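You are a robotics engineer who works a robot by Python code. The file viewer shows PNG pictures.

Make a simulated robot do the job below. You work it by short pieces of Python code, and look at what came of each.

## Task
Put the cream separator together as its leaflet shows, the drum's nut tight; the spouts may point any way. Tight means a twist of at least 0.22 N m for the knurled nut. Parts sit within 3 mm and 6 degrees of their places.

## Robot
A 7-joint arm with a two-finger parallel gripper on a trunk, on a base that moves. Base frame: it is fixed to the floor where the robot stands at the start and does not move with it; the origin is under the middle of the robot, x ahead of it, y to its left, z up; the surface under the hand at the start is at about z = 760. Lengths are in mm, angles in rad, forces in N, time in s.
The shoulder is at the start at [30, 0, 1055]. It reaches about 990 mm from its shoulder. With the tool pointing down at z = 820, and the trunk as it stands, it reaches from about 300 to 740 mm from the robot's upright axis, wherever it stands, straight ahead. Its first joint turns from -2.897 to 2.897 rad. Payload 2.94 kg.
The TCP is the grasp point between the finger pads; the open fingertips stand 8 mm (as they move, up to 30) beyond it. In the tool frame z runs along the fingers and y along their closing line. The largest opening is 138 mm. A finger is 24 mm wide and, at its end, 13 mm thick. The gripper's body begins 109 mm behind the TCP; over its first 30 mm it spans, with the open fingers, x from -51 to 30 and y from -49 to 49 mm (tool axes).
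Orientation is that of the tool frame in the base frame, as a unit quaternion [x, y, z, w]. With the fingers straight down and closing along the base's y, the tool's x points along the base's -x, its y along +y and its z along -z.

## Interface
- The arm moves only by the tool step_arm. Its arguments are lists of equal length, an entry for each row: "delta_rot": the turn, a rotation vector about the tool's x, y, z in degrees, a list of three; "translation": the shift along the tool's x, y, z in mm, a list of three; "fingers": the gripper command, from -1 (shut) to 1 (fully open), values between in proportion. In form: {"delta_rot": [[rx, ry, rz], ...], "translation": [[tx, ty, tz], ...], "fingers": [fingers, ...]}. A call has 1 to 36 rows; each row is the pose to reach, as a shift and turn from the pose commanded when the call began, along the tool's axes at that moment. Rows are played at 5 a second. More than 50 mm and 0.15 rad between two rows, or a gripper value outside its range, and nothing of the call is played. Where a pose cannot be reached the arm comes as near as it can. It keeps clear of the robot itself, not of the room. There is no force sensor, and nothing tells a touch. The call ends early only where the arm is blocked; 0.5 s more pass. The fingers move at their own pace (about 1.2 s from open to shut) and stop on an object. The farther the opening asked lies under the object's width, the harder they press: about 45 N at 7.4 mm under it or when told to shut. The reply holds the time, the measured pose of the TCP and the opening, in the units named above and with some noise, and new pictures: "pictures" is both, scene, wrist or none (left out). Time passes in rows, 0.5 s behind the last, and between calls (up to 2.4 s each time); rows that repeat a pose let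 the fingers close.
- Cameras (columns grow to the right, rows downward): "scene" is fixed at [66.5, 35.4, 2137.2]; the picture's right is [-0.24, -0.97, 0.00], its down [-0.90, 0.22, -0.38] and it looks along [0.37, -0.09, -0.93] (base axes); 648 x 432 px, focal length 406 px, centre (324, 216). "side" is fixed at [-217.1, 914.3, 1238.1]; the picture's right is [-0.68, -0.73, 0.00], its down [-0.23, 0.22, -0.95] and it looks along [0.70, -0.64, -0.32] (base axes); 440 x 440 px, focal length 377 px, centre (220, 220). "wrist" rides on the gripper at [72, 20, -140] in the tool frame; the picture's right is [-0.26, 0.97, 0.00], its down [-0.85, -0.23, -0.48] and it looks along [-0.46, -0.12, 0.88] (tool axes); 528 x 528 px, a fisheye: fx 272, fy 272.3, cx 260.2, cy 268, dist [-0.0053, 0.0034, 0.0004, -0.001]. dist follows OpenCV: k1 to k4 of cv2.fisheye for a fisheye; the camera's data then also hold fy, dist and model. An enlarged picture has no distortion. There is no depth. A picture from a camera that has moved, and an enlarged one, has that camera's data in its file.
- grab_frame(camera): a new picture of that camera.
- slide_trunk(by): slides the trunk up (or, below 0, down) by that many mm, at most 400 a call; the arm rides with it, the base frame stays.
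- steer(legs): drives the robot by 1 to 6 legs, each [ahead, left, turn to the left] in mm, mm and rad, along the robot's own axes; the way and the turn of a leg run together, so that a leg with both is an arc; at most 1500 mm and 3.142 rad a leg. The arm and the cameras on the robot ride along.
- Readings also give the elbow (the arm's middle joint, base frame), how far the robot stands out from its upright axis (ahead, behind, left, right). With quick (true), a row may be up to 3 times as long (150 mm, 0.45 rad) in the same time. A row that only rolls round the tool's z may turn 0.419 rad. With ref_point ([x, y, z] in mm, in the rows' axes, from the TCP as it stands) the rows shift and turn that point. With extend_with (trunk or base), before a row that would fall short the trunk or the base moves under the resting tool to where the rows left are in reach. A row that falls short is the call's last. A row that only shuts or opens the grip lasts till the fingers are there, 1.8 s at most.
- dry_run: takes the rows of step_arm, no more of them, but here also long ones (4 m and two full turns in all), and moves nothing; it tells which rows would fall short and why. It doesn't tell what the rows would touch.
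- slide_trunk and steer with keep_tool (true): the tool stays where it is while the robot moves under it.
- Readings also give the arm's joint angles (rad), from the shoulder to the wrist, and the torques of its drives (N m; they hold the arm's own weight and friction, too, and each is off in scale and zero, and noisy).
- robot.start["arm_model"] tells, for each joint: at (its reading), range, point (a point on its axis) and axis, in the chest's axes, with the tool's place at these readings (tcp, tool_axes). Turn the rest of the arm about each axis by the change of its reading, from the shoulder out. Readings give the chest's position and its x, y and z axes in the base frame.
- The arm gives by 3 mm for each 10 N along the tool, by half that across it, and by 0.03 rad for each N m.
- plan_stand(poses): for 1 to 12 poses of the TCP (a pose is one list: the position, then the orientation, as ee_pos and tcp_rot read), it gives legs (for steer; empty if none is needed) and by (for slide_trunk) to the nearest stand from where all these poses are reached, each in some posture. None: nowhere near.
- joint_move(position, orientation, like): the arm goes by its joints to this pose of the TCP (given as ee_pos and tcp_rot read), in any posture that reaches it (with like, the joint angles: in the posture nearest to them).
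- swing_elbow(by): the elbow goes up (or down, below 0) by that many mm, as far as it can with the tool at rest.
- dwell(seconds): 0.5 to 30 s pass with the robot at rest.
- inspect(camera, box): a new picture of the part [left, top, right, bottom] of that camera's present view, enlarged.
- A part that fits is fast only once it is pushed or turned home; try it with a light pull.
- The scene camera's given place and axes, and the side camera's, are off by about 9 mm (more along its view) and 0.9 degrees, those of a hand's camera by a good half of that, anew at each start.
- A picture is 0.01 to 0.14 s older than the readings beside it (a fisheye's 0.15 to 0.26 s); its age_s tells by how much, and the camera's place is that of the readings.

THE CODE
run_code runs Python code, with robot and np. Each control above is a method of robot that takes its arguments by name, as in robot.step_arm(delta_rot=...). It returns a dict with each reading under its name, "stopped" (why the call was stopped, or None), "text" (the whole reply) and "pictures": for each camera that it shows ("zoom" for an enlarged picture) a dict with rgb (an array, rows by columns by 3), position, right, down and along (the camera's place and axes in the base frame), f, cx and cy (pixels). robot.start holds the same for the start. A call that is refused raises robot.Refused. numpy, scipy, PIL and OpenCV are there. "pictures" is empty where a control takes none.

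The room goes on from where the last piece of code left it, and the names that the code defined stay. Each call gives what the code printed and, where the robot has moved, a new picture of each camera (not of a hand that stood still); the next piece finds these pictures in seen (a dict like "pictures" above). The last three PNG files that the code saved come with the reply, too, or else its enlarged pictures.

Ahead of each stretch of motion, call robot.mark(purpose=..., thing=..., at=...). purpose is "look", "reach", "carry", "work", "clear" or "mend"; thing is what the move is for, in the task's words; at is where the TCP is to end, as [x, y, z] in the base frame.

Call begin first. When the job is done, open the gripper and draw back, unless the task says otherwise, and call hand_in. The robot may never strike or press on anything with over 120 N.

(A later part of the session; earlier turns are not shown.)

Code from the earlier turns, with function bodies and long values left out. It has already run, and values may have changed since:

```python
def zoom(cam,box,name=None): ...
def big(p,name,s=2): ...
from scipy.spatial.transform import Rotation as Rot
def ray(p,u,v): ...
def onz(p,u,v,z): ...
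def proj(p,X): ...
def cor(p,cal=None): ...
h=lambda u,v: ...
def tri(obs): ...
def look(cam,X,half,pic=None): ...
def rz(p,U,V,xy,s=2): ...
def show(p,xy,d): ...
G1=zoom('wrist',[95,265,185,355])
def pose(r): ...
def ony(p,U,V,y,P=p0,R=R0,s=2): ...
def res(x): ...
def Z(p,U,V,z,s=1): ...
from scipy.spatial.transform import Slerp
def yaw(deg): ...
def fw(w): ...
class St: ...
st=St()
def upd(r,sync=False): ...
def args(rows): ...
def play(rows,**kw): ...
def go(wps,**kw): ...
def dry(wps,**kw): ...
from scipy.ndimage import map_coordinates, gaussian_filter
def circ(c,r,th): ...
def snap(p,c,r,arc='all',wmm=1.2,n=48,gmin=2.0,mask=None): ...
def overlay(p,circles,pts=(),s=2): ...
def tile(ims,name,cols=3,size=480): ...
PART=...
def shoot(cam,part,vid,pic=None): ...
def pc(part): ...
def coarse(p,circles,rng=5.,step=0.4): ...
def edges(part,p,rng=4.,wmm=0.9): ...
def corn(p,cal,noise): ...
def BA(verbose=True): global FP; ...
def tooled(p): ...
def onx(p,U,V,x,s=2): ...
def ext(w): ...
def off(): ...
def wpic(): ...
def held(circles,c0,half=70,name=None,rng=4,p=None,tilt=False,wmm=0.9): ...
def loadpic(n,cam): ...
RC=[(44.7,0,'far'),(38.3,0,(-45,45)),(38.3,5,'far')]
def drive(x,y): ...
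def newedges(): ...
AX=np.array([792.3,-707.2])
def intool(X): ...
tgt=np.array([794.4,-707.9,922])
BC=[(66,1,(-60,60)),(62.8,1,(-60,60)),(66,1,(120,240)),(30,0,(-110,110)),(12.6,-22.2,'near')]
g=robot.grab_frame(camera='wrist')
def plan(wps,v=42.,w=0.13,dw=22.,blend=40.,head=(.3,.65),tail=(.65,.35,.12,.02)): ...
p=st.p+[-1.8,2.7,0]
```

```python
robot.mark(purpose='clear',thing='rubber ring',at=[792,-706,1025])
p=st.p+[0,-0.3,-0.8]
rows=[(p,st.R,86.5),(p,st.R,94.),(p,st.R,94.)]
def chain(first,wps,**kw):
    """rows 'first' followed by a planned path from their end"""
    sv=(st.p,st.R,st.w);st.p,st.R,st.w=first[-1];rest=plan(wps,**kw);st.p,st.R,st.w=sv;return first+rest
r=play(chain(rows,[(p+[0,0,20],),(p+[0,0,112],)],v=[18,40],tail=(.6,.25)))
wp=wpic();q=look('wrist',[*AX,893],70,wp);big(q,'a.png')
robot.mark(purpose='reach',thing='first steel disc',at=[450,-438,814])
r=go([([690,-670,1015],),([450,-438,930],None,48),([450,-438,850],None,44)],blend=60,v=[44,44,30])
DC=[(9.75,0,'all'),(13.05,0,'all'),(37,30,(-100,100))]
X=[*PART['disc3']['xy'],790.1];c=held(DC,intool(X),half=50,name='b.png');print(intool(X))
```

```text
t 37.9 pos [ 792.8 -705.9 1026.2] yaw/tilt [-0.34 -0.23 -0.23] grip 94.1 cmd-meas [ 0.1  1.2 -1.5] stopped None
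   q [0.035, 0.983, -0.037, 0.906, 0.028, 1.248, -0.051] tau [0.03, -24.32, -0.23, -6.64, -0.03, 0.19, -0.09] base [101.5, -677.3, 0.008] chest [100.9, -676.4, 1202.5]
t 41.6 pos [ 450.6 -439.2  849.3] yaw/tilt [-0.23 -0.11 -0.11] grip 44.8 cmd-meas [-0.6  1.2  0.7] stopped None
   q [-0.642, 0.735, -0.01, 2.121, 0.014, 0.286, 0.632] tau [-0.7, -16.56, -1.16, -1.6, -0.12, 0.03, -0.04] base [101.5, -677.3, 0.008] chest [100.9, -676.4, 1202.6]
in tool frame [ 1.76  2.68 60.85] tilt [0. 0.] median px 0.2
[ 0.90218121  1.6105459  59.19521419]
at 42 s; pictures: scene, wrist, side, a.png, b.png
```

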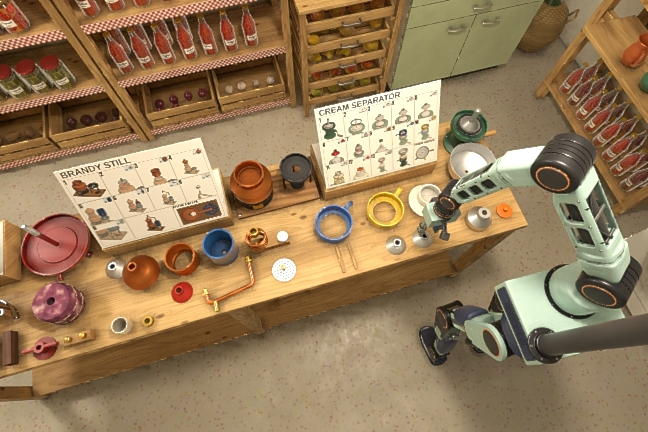

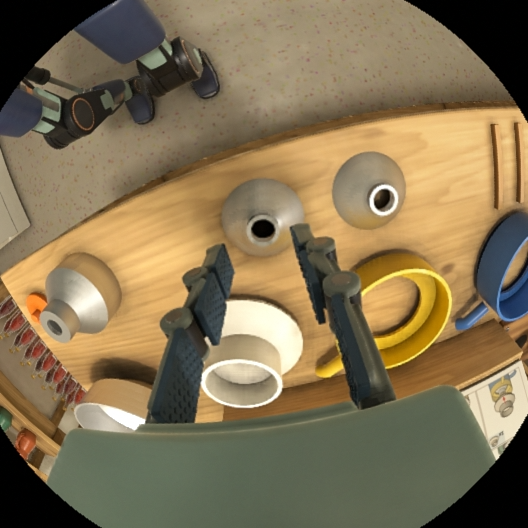

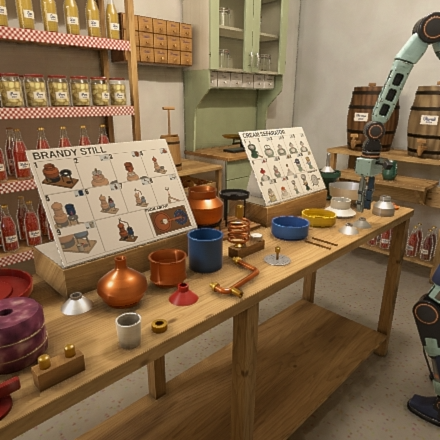

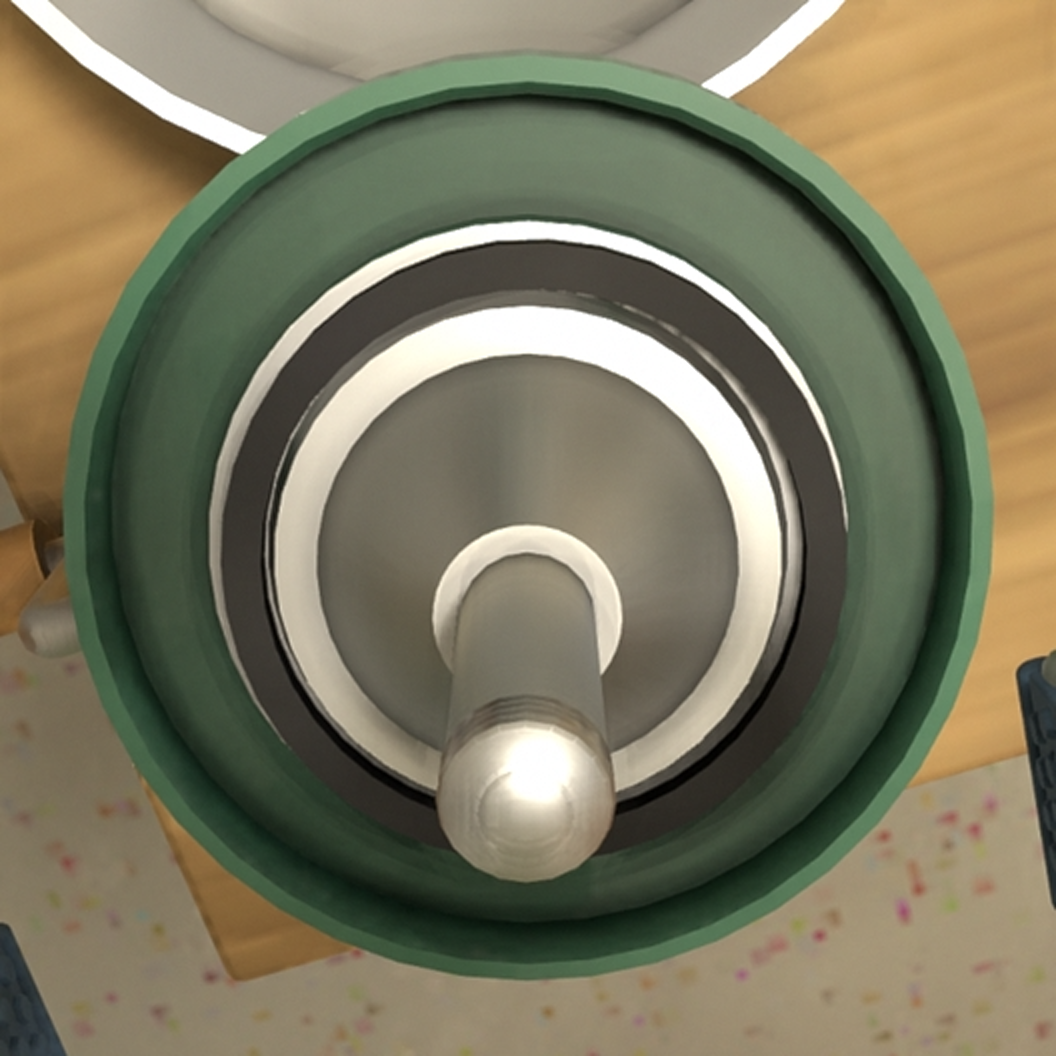

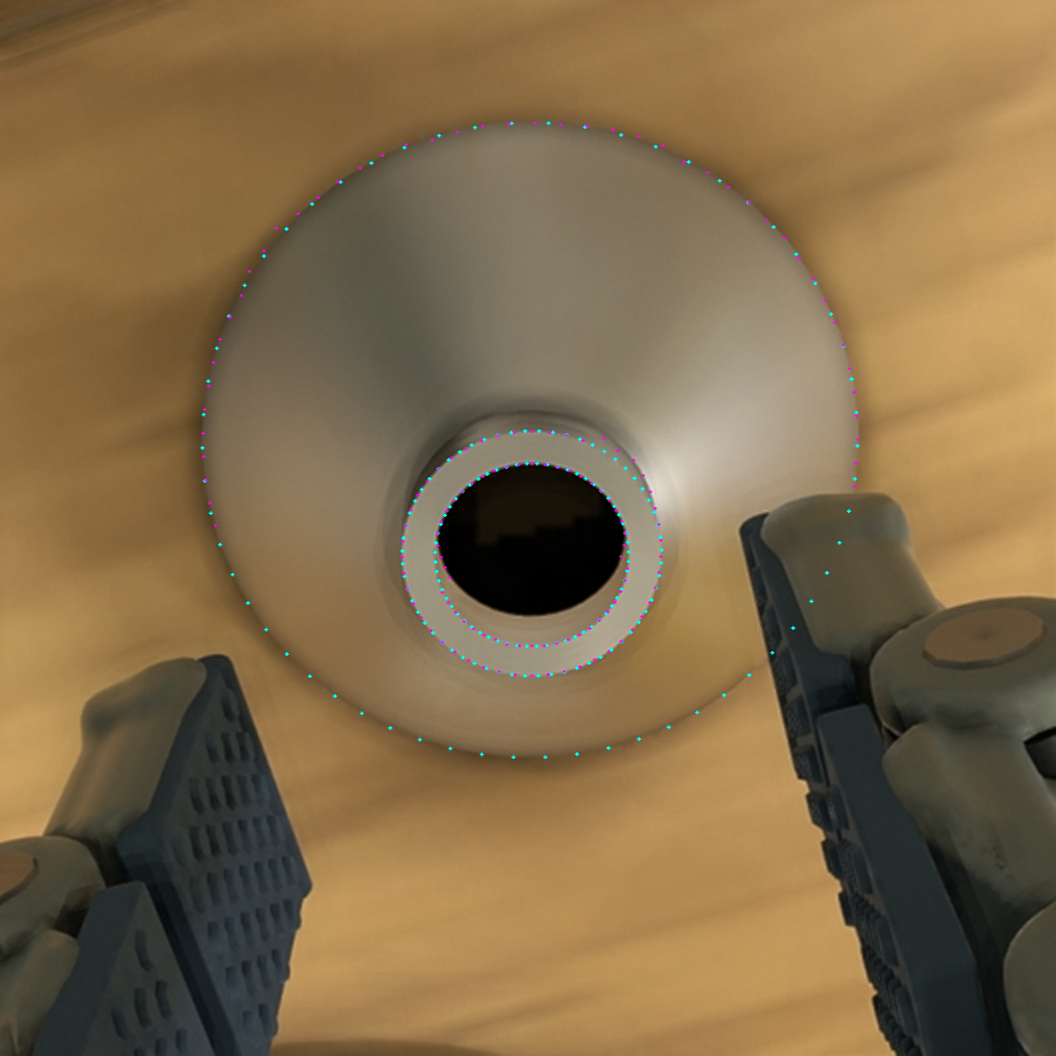

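```python
def toolshift(d): return st.p+st.R.apply(d)
r=go([(toolshift([1.6,2.0,36.8]),None,38)],v=14)
c=held(DC,[0,0.6,23],half=45,name='a.png')
H1=zoom('wrist',[195,220,255,280]);H1['cam']='wrist';big(H1,'b.png')
H2=zoom('wrist',[265,205,325,265]);H2['cam']='wrist';big(H2,'c.png')
```

```text
t 43.1 pos [ 448.2 -435.5  812.2] yaw/tilt [-0.23 -0.11 -0.23] grip 38.8 cmd-meas [ 0.2 -0.5  1. ] stopped None
   q [-0.649, 0.836, -0.01, 2.089, 0.019, 0.218, 0.635] tau [-0.55, -17.24, -0.63, -2.07, -0.09, 0.03, -0.08] base [101.5, -677.3, 0.008] chest [100.9, -676.4, 1202.6]
in tool frame [-0.33 -0.12 24.84] tilt [0. 0.] median px 0.28
at 43 s; pictures: scene, wrist, side, a.png, b.png, c.png
```

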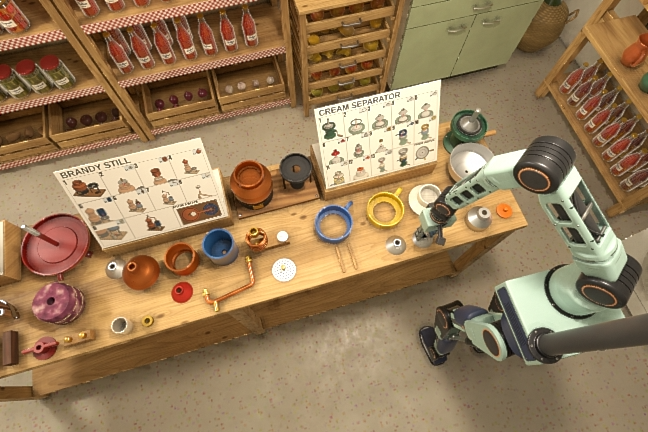

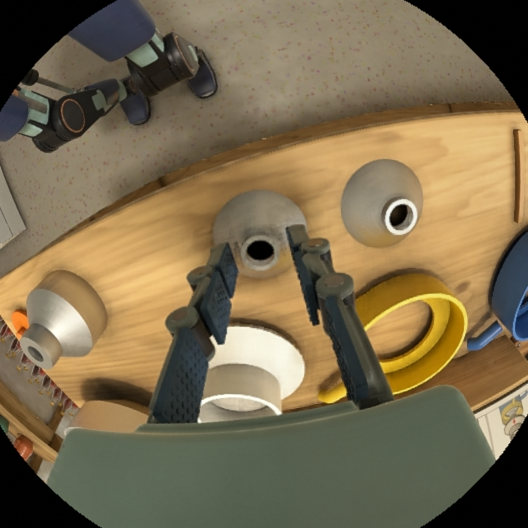

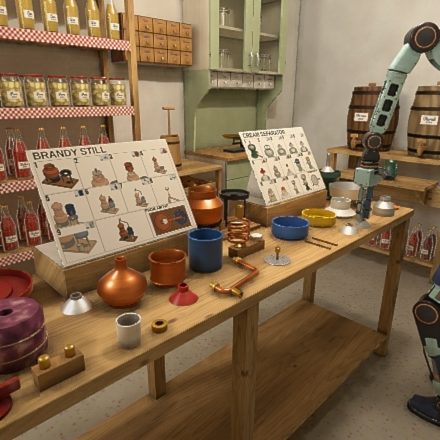

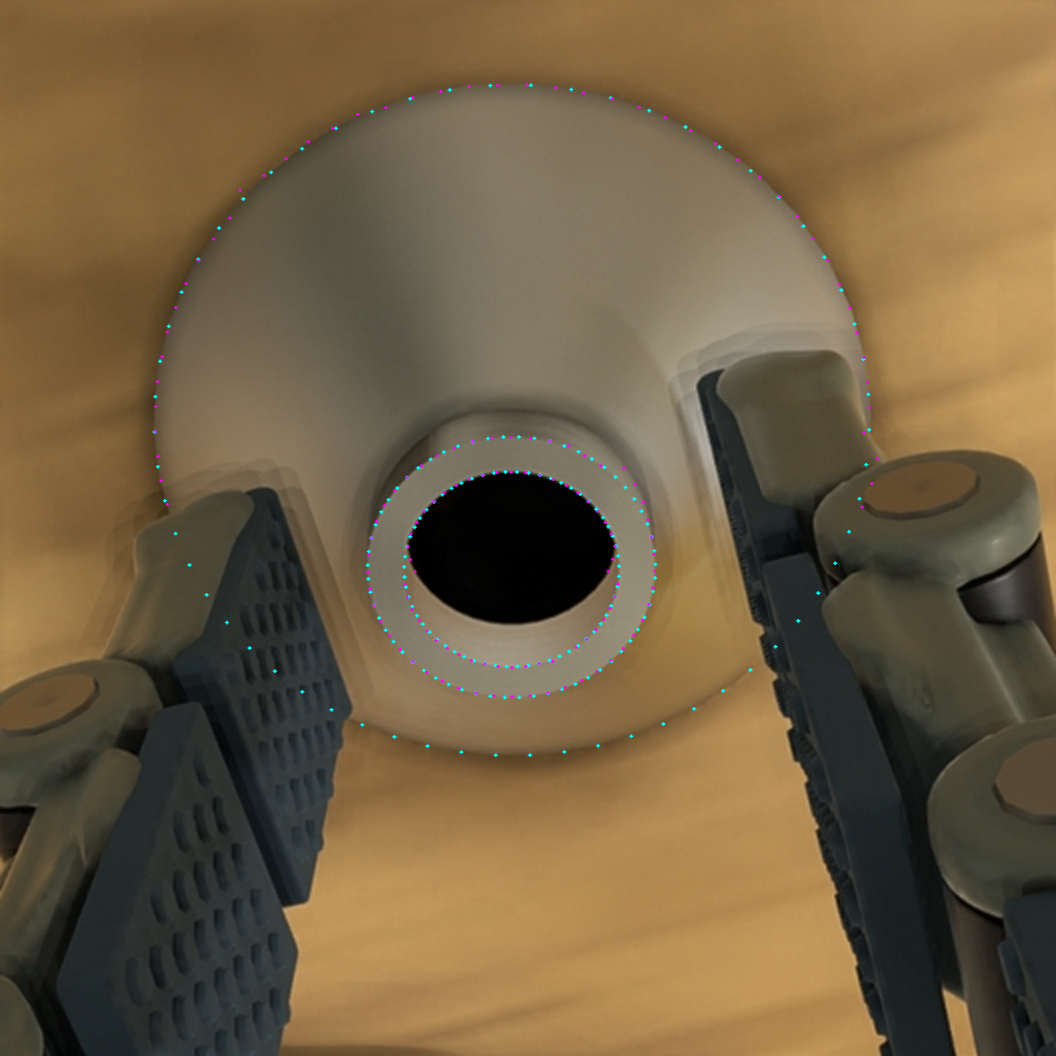

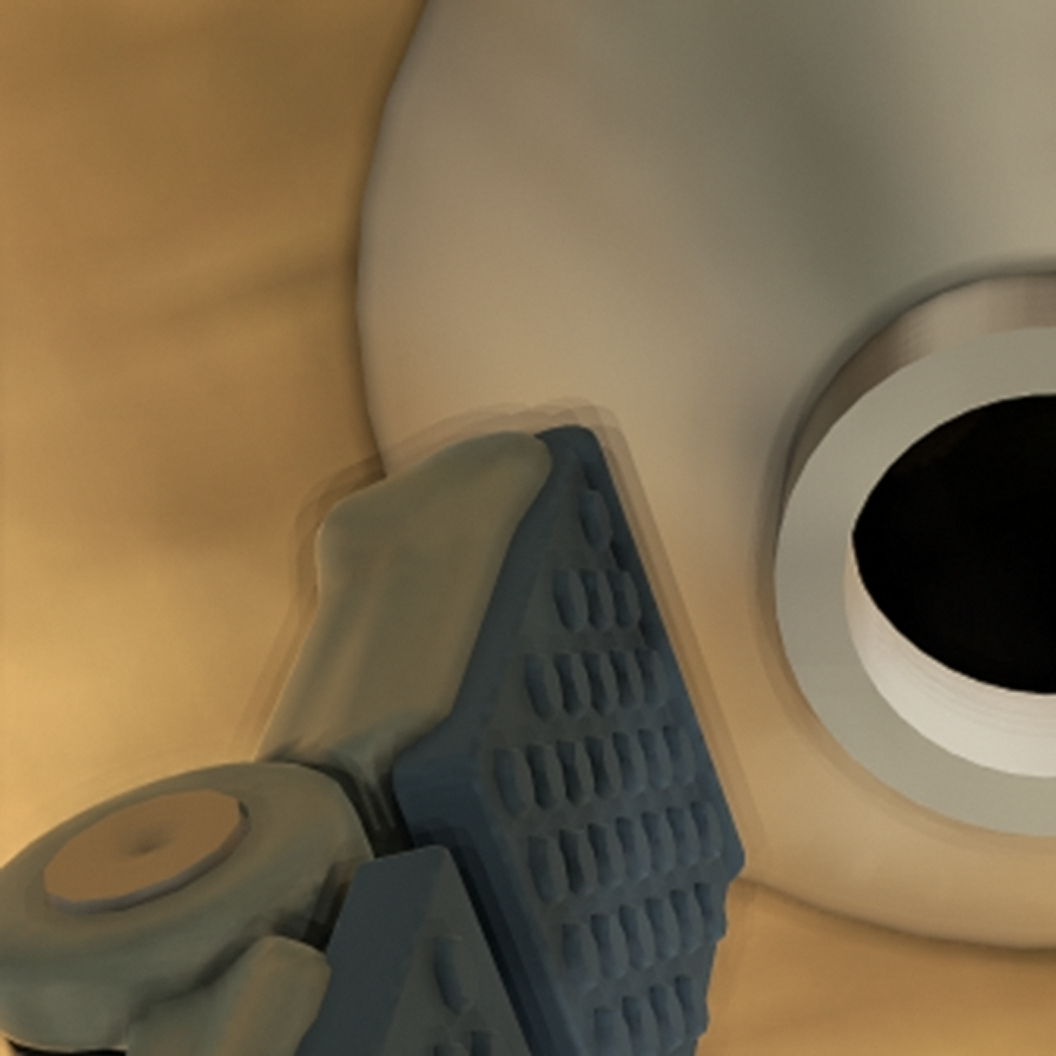

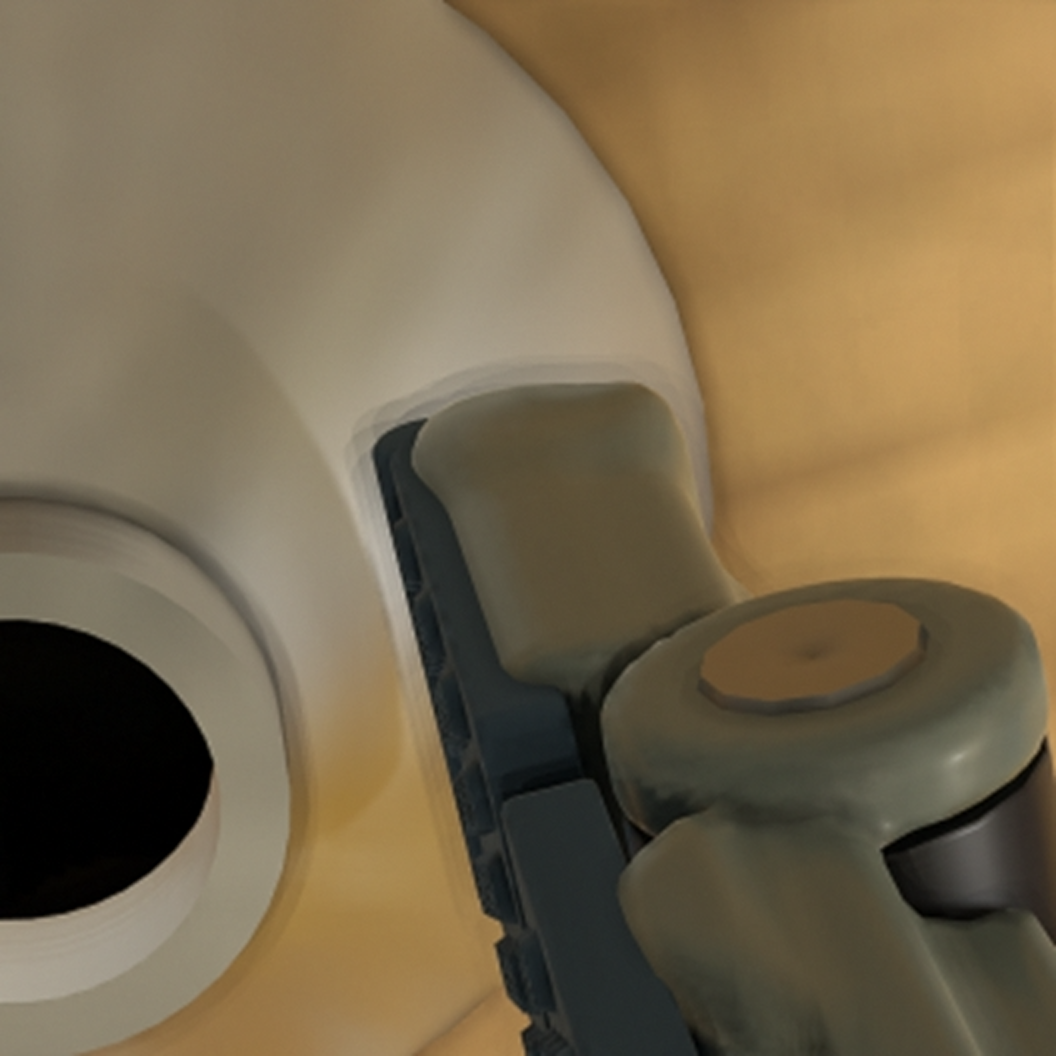

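```python
print(onx(H1,143,848,13.4),onx(H2,812,655,13.4),onx(H1,590,429,11.6),onx(H2,375,445,11.6),onx(H1,745,865,-11.6))
Q=None
print('ring grasp, 87:',ext(87),' now',ext(38.8),ext(25))
print('earlier',onx(G1,762,150,11.6),onx(G1,899,410,-11.6),onx(G1,315,492,13.4))
print(intool([*PART['disc3']['xy'],790.1]))
```

```text
[ 13.4 -32.7  -8.2] [13.4 33.7 -8.3] [ 11.6 -19.4  28.7] [11.6 20.1 28.4] [-11.6 -19.   27.1]
ring grasp, 87: 25.311740763254107  now 29.994130185110677 29.738635424337602
earlier [ 11.6 -68.8   7.1] [-11.6 -68.7   6.7] [ 13.4 -81.7 -30. ]
[-1.58684255 -2.10964759 22.11183754]
at 43 s; pictures: none, as the robot has not moved
```

```python
p=toolshift([-0.3,-0.6,2.3])
r=play([(p,st.R,31.),(p,st.R,23.),(p,st.R,23.),(p,st.R,23.)])
c=held(DC,[0,0.5,22.5],half=45,name='a.png',tilt=True)
```

```text
t 44.2 pos [ 448.  -437.3  810.3] yaw/tilt [-0.23 -0.11 -0.11] grip 26.2 cmd-meas [0.7 0.7 0.6] stopped None
   q [-0.644, 0.84, -0.007, 2.089, 0.017, 0.213, 0.632] tau [-0.67, -17.4, -0.56, -1.56, -0.13, 0.13, -0.02] base [101.5, -677.3, 0.008] chest [100.8, -676.4, 1202.5]
in tool frame [-0.06  0.4  22.05] tilt [0.1 0. ] median px 0.21
at 44 s; pictures: scene, wrist, side, a.png
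```

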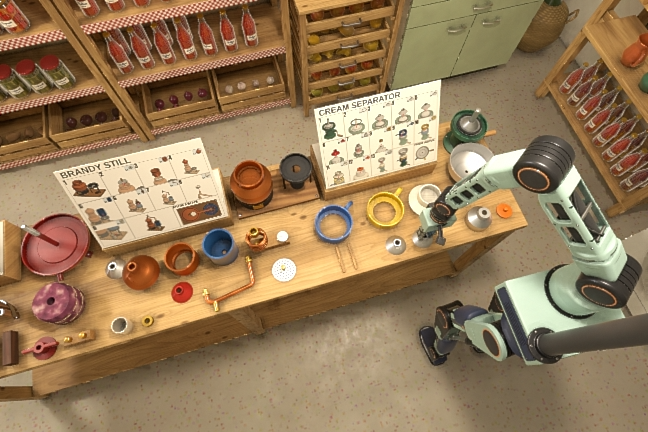

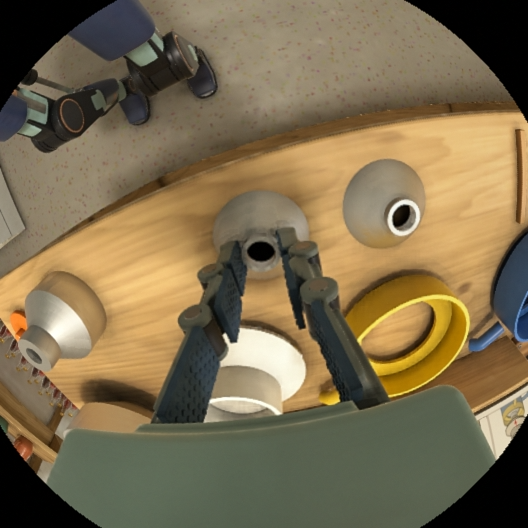

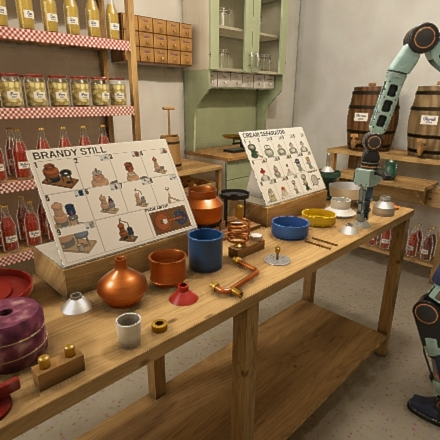

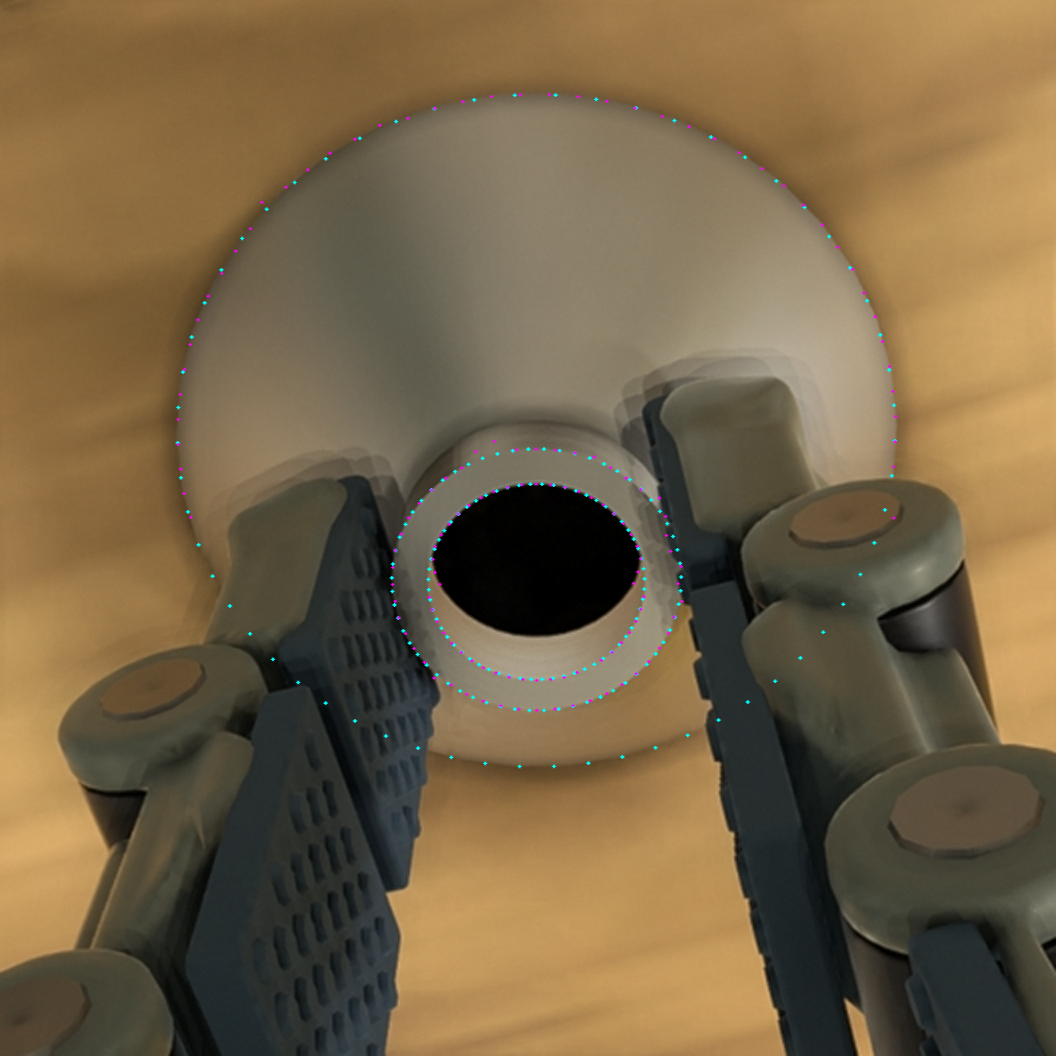

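```python
robot.mark(purpose='carry',thing='first steel disc',at=[792,-706,948])
wps=[(st.p+[0,0,40],),([470,-460,940],),([690,-670,1060],),([790.5,-704.5,1070],),([790.5,-704.5,1019],)]
r=go(wps,v=[22,40,44,36,22],blend=[20,50,50,18])
cd=held(DC,[0,0.4,22],half=45,name='a.png',tilt=True)
RIM=[(66,1,(-110,110)),(62.8,1,(-110,110))]
cb=held(RIM,intool([*AX,893.6])+[1.5,2,1],half=85,rng=4,name='b.png');print(intool([*AX,893.6]))
```

```text
t 48.7 pos [ 789.6 -706.4 1019.3] yaw/tilt [-0.23 -0.11 -0.11] grip 26.2 cmd-meas [ 0.9  1.9 -0.3] stopped None
   q [0.033, 0.984, -0.042, 0.923, 0.037, 1.234, -0.058] tau [-0.56, -25.05, -0.79, -6.39, -0.14, 0.02, -0.07] base [101.5, -677.3, 0.008] chest [100.8, -676.4, 1202.6]
in tool frame [1.000e-02 3.900e-01 2.205e+01] tilt [0.1 0.2] median px 0.18
in tool frame [ -0.46   0.33 126.85] tilt [ 0. -0.] median px 0.21
[ -2.45127009  -0.53829097 125.70648956]
at 49 s; pictures: scene, wrist, side, a.png, b.png
```

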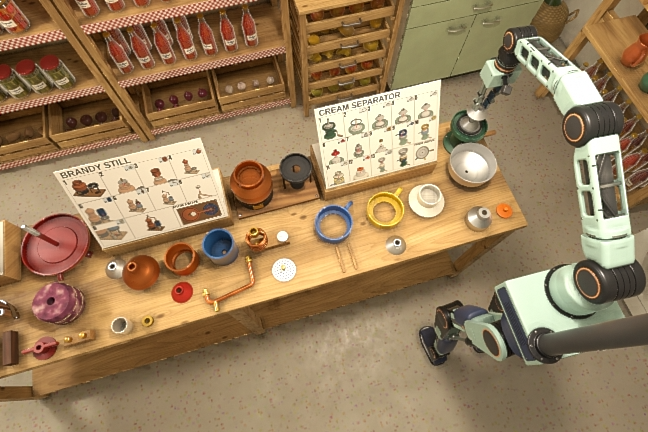

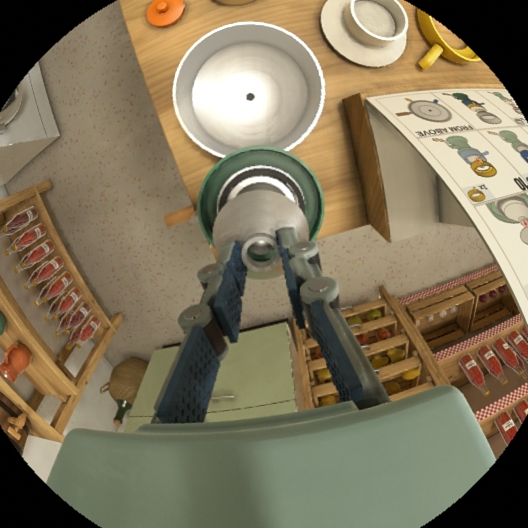

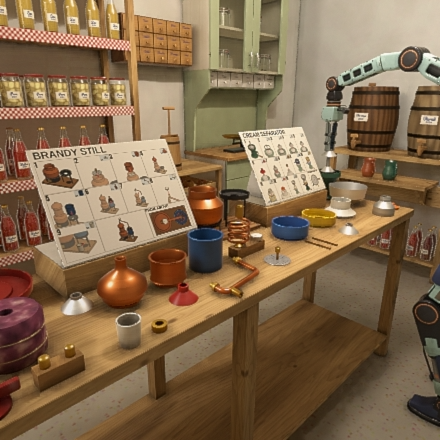

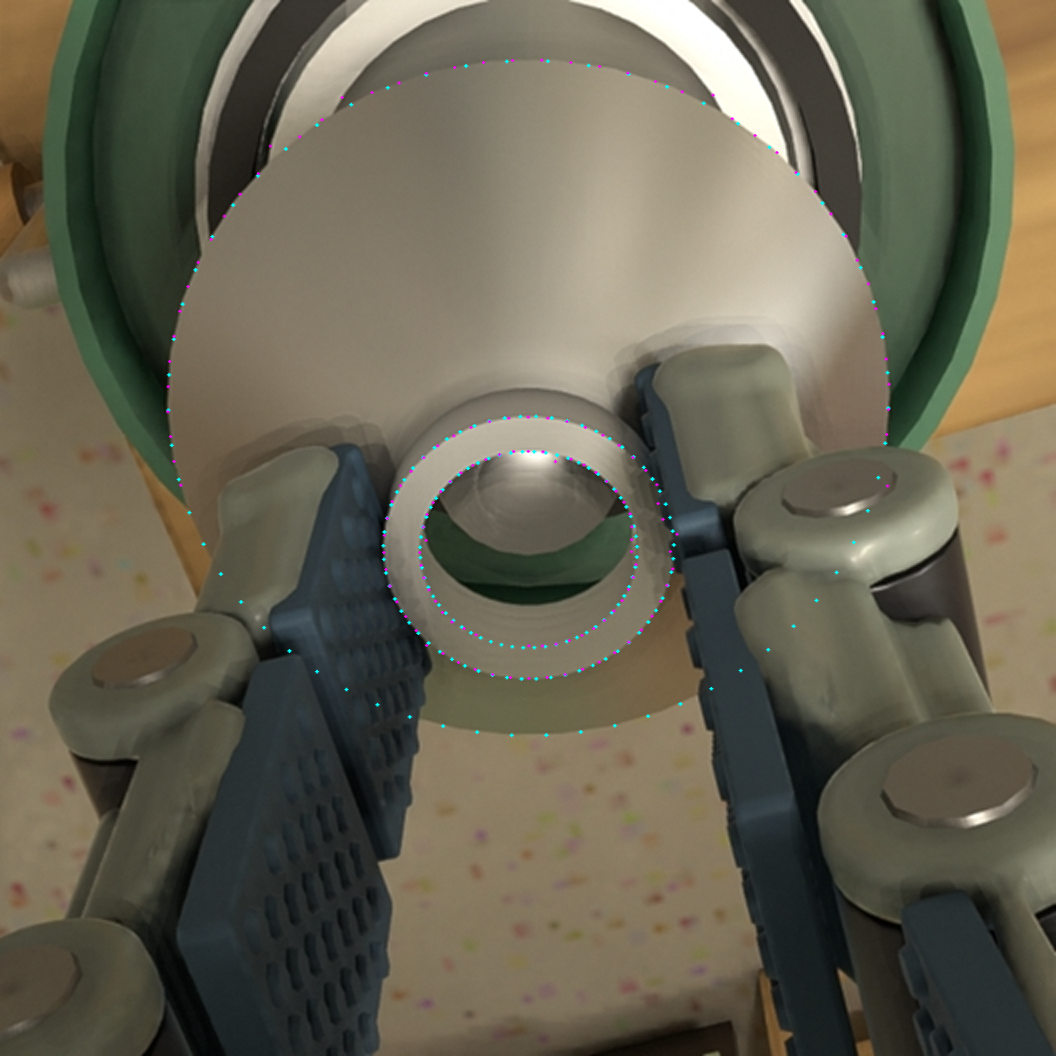

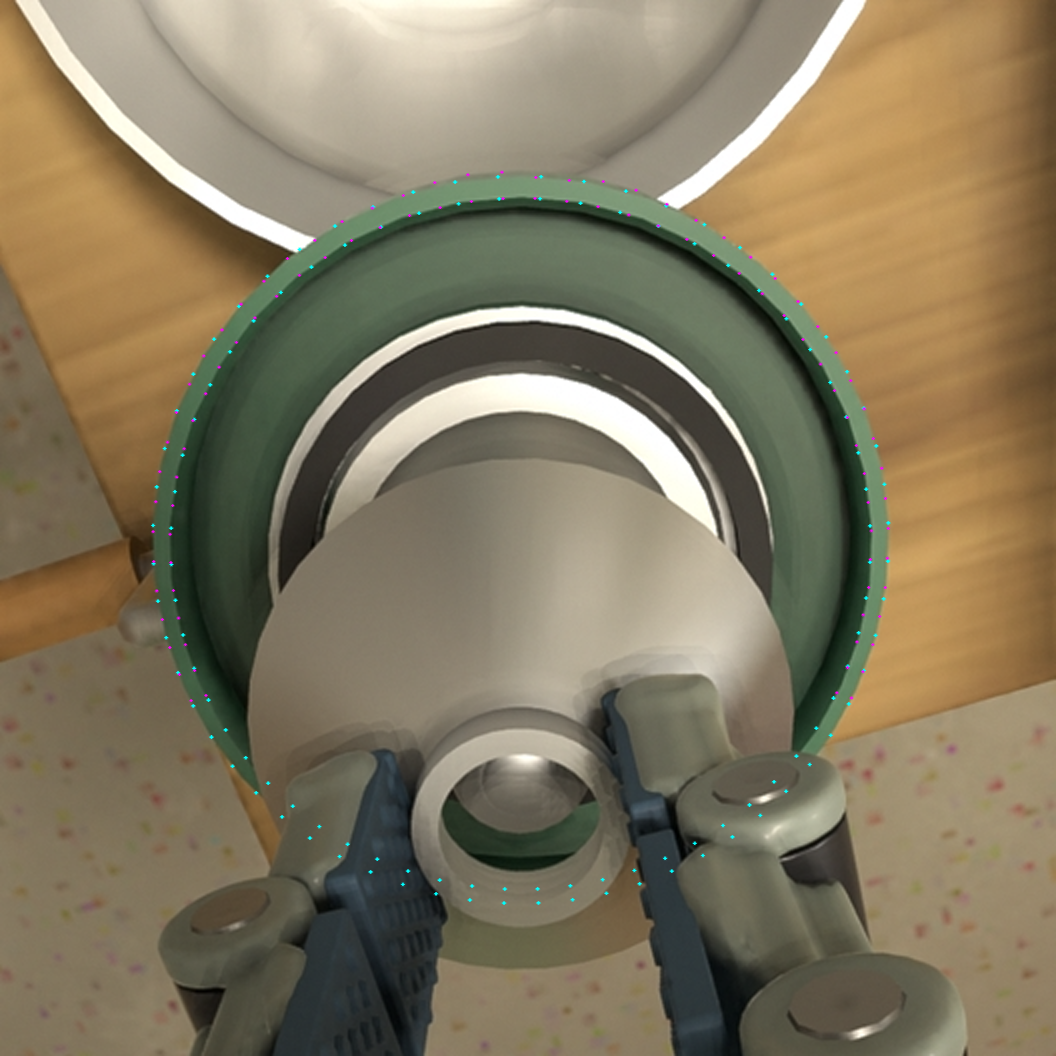

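```python
p=st.p+[0.4,0.2,0]
r=go([(p+[0,0,-22],),(p+[0,0.4,-60],),(p+[0,0.4,-71],)],v=[7,16,6],blend=1,tail=(.5,.1))
cd=held(DC,[0,0.4,22],half=45,name='a.png',tilt=True)
cb=held(RIM,intool([*AX,893.6])+[1.5,2,1],half=85,rng=4,name='b.png');print(intool([*AX,893.6]),'neck top z',893.6+cb[2]-cd[2])
K1=look('side',[*AX,925],60);big(K1,'c.png')
```

```text
t 50.8 pos [ 791.7 -704.8  947.3] yaw/tilt [-0.23 -0.23 -0.23] grip 26.2 cmd-meas [-0.8  0.9  0.7] stopped None
   q [0.031, 1.068, -0.04, 0.967, 0.037, 1.103, -0.056] tau [-0.86, -24.54, 0.14, -5.13, 0.41, 0.51, -0.07] base [101.6, -677.3, 0.008] chest [101.0, -676.5, 1202.6]
in tool frame [ 0.08  0.39 21.92] tilt [0.1 0.1] median px 0.22
in tool frame [-0.08 -0.3  57.52] tilt [ 0. -0.] median px 0.23
[-0.39434407 -2.183189   53.71115507] neck top z 929.1955889574439
at 51 s; pictures: scene, wrist, side, a.png, b.png, c.png
```

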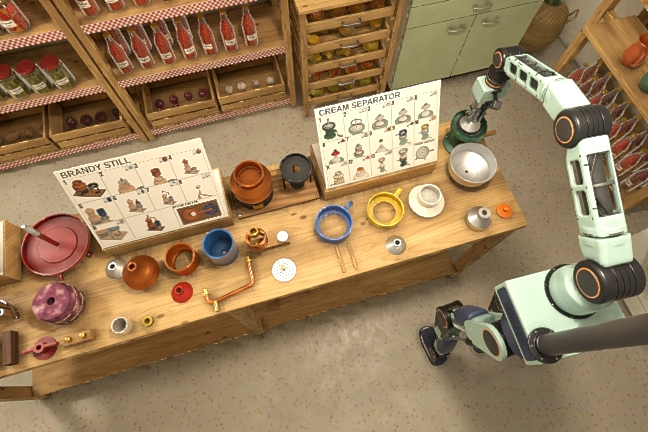

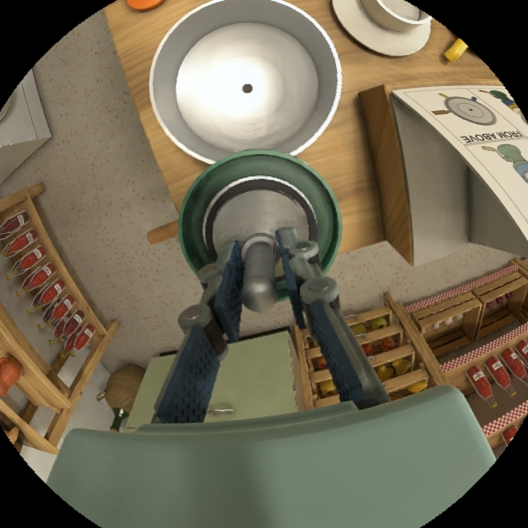

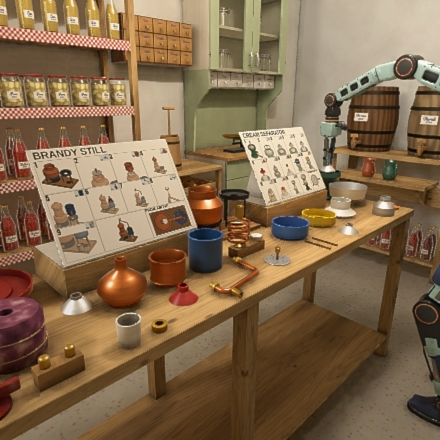

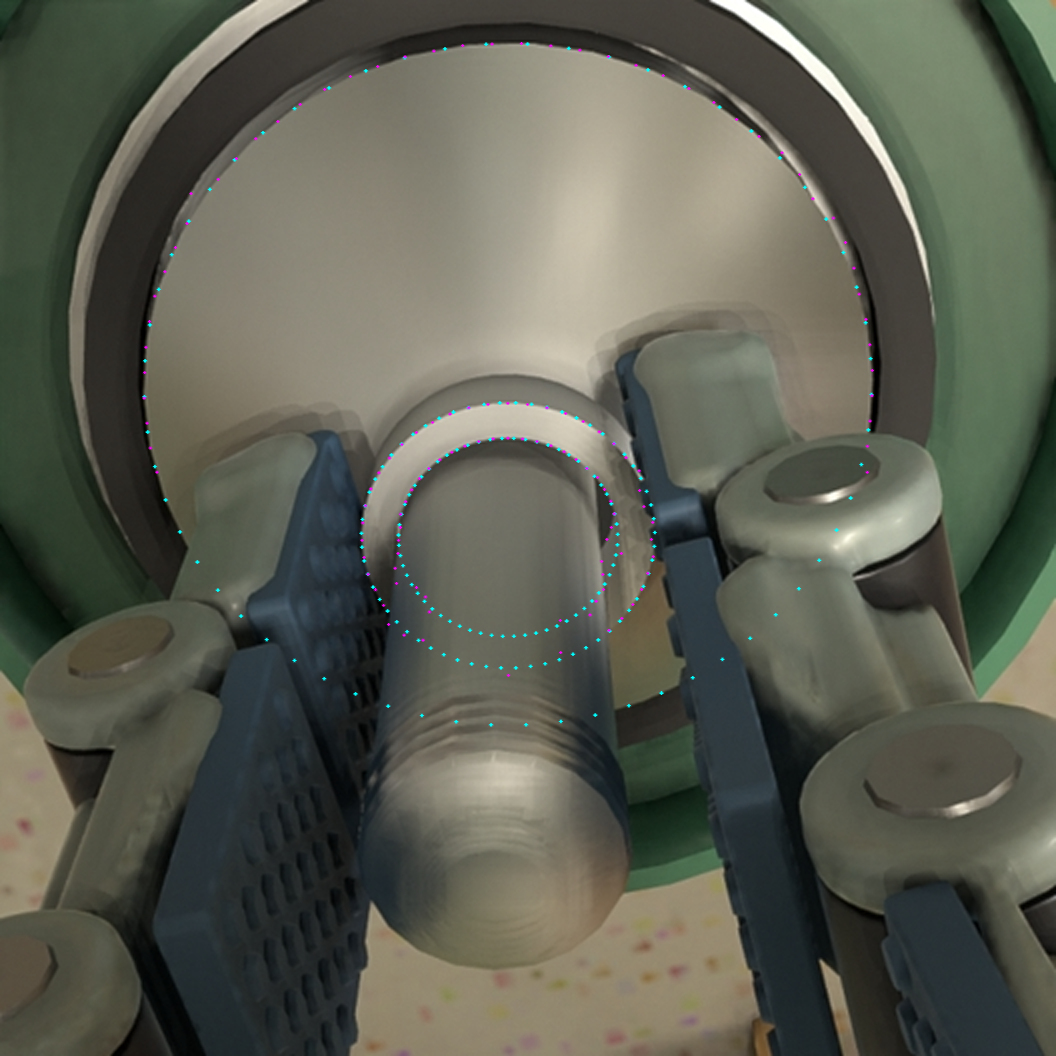

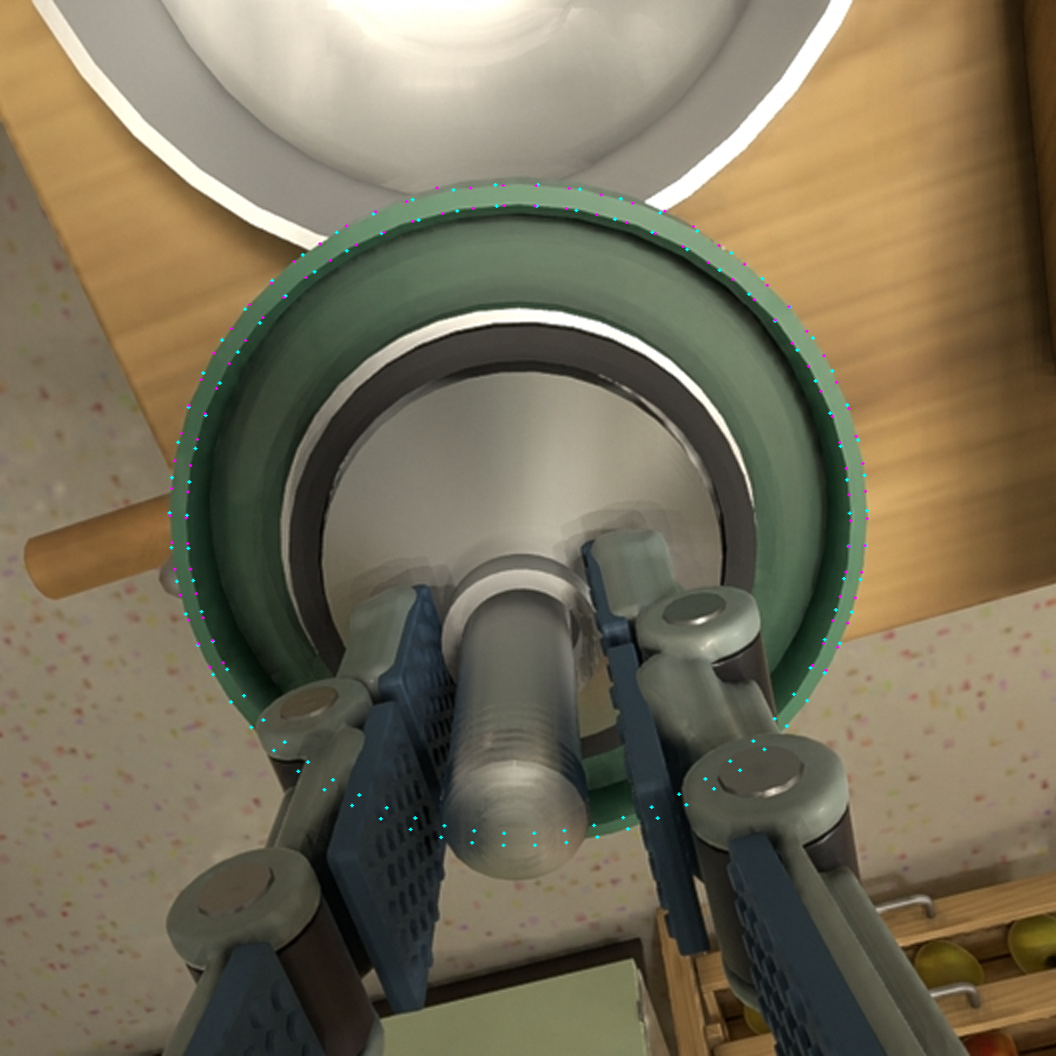

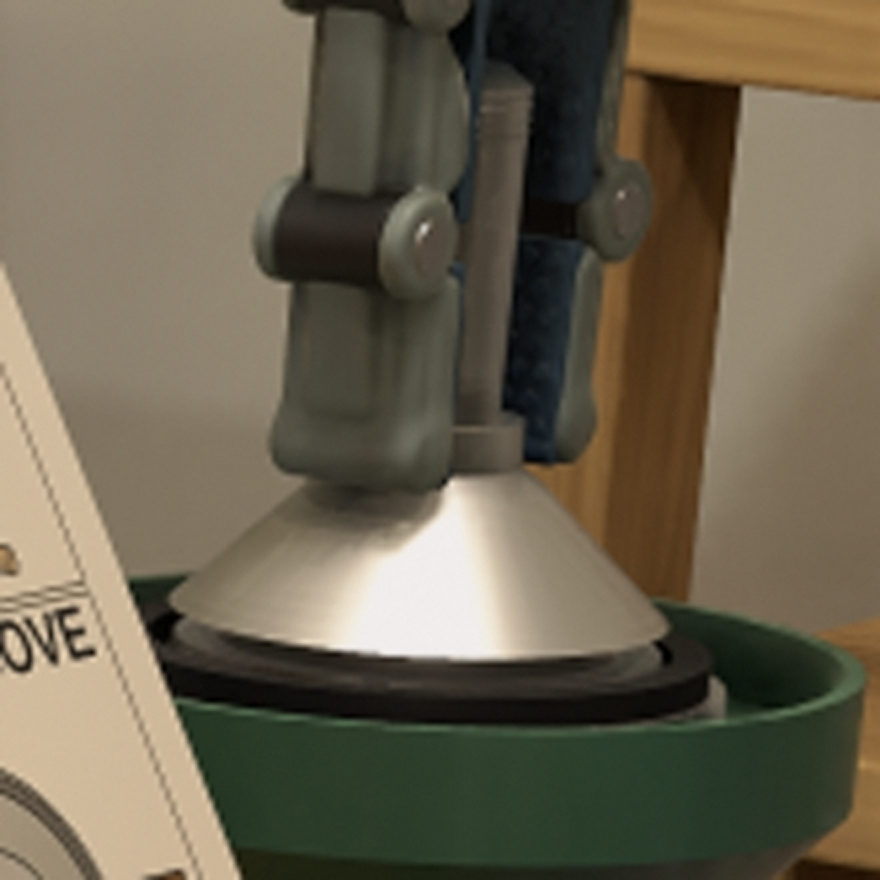

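```python
p=st.p+[0,-0.3,-3]
r=play([(st.p+[0,-0.15,-1.5],st.R,23.),(p,st.R,23.),(p,st.R,23.)])
cd=held(DC,[0,0.4,22],half=45,tilt=True)
cb=held(RIM,intool([*AX,893.6])+[1,2,3],half=85,rng=4);print('neck top z',893.6+cb[2]-cd[2])
robot.mark(purpose='clear',thing='first steel disc',at=[791,-705,1030])
r=play(chain([(p,st.R,34.),(p+[0,0,1],st.R,40.)],[(p+[0,0,85],None,44)],v=36,tail=(.6,.25)))
K1=look('side',[*AX,925],60);big(K1,'a.png')
def sidez(p,circles,z0,xy=None,rng=5):
    """height of a set of circles [(r,dz,arc)] on the axis, from a fixed camera"""
    xy=AX if xy is None else xy;q=cor(p);best=None
    sm=gaussian_filter(p['rgb'].astype(np.float32),(1.5,1.5,0));gy,gx=np.gradient(sm,axis=(0,1));out=[]
    for z in np.arange(z0-rng,z0+rng,.2):
        sc=0
        for r,dz,arc in circles:
            c=np.array([*xy,z+dz]);az=np.arctan2(*(q['position']-c)[[1,0]]);th=az+np.radians(np.linspace(*arc,30))
            uv=proj(q,circ(c,r,th));sc+=np.linalg.norm(np.stack([map_coordinates(gy[...,k],[uv[:,1]-.5,uv[:,0]-.5],order=1) for k in range(3)]),axis=0).mean()
        out.append((sc,z))
    return round(max(out)[1],1)
print('disc rim z',sidez(K1,[(37,0,(-60,60))],897),'green rim',sidez(K1,[(66,0,(0,70))],892.6,rng=2))
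```

```text
t 51.5 pos [ 790.3 -704.8  946.4] yaw/tilt [-0.23 -0.11 -0.11] grip 26.2 cmd-meas [ 0.6  0.6 -1.4] stopped None
   q [0.033, 1.073, -0.04, 0.963, 0.037, 1.103, -0.058] tau [-0.63, -23.16, -0.33, -5.86, 0.12, 0.21, -0.09] base [101.5, -677.3, 0.008] chest [100.6, -676.5, 1202.6]
in tool frame [ 0.16  0.47 21.56] tilt [0.1 0.1] median px 0.32
in tool frame [-0.09 -0.36 53.82] tilt [0. 0.] median px 0.23
neck top z 925.8680942071283
t 54.3 pos [ 791.6 -704.  1030.7] yaw/tilt [-0.23 -0.23 -0.12] grip 43.4 cmd-meas [-0.7 -0.2 -0.7] stopped None
   q [0.033, 0.972, -0.04, 0.915, 0.035, 1.251, -0.056] tau [-0.28, -24.92, -0.75, -6.37, -0.09, 0.08, -0.09] base [101.5, -677.3, 0.008] chest [100.8, -676.4, 1202.6]
disc rim z 894.8 green rim 893.2
at 54 s; pictures: scene, wrist, side, a.png
```

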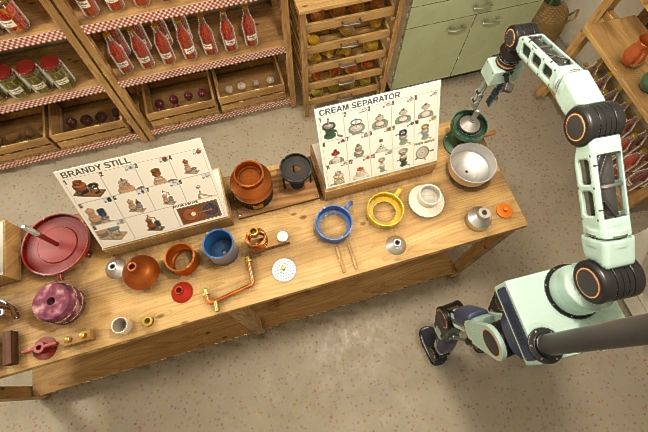

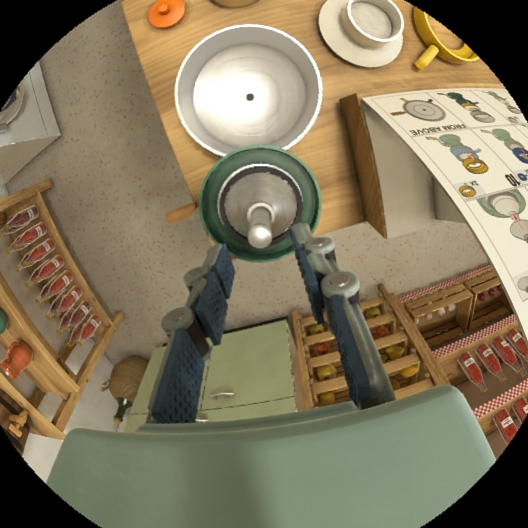

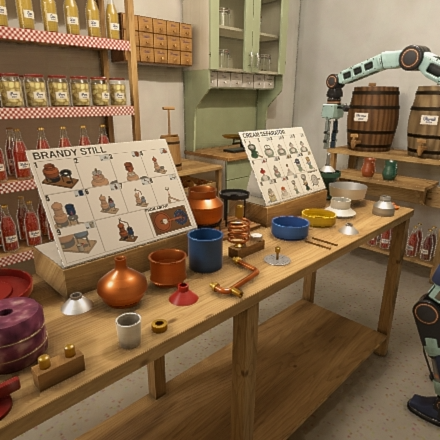

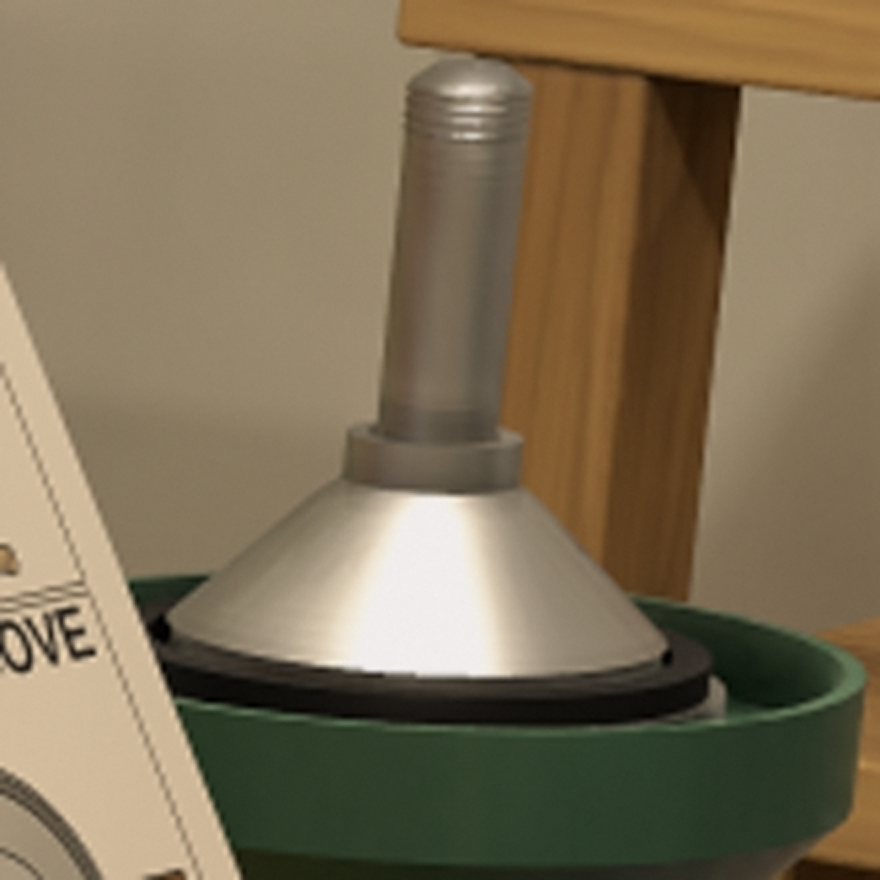

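```python
robot.mark(purpose='reach',thing='second steel disc',at=[447,-336,811])
r=go([([680,-660,1015],),([446.5,-335.5,920],None,44),([446.5,-335.5,846],None,42)],blend=60,v=[44,44,30])
X=[*PART['disc2']['xy'],790.1];c=held(DC,intool(X)+[1.5,1,1.5],half=50,name='b.png');print(intool(X))
```

```text
t 58.5 pos [ 447.7 -335.9  846.1] yaw/tilt [-0.23  0.   -0.  ] grip 42.1 cmd-meas [-1.2  0.4 -0.1] stopped None
   q [-0.822, 0.827, -0.01, 1.885, 0.017, 0.428, 0.81] tau [0.23, -19.28, -0.58, -3.07, -0.1, 0.09, -0.14] base [101.5, -677.3, 0.008] chest [100.9, -676.4, 1202.6]
in tool frame [-0.35  1.   57.07] tilt [0. 0.] median px 0.14
[-0.18465839 -0.07840732 56.        ]
at 58 s; pictures: scene, wrist, side, b.png
```

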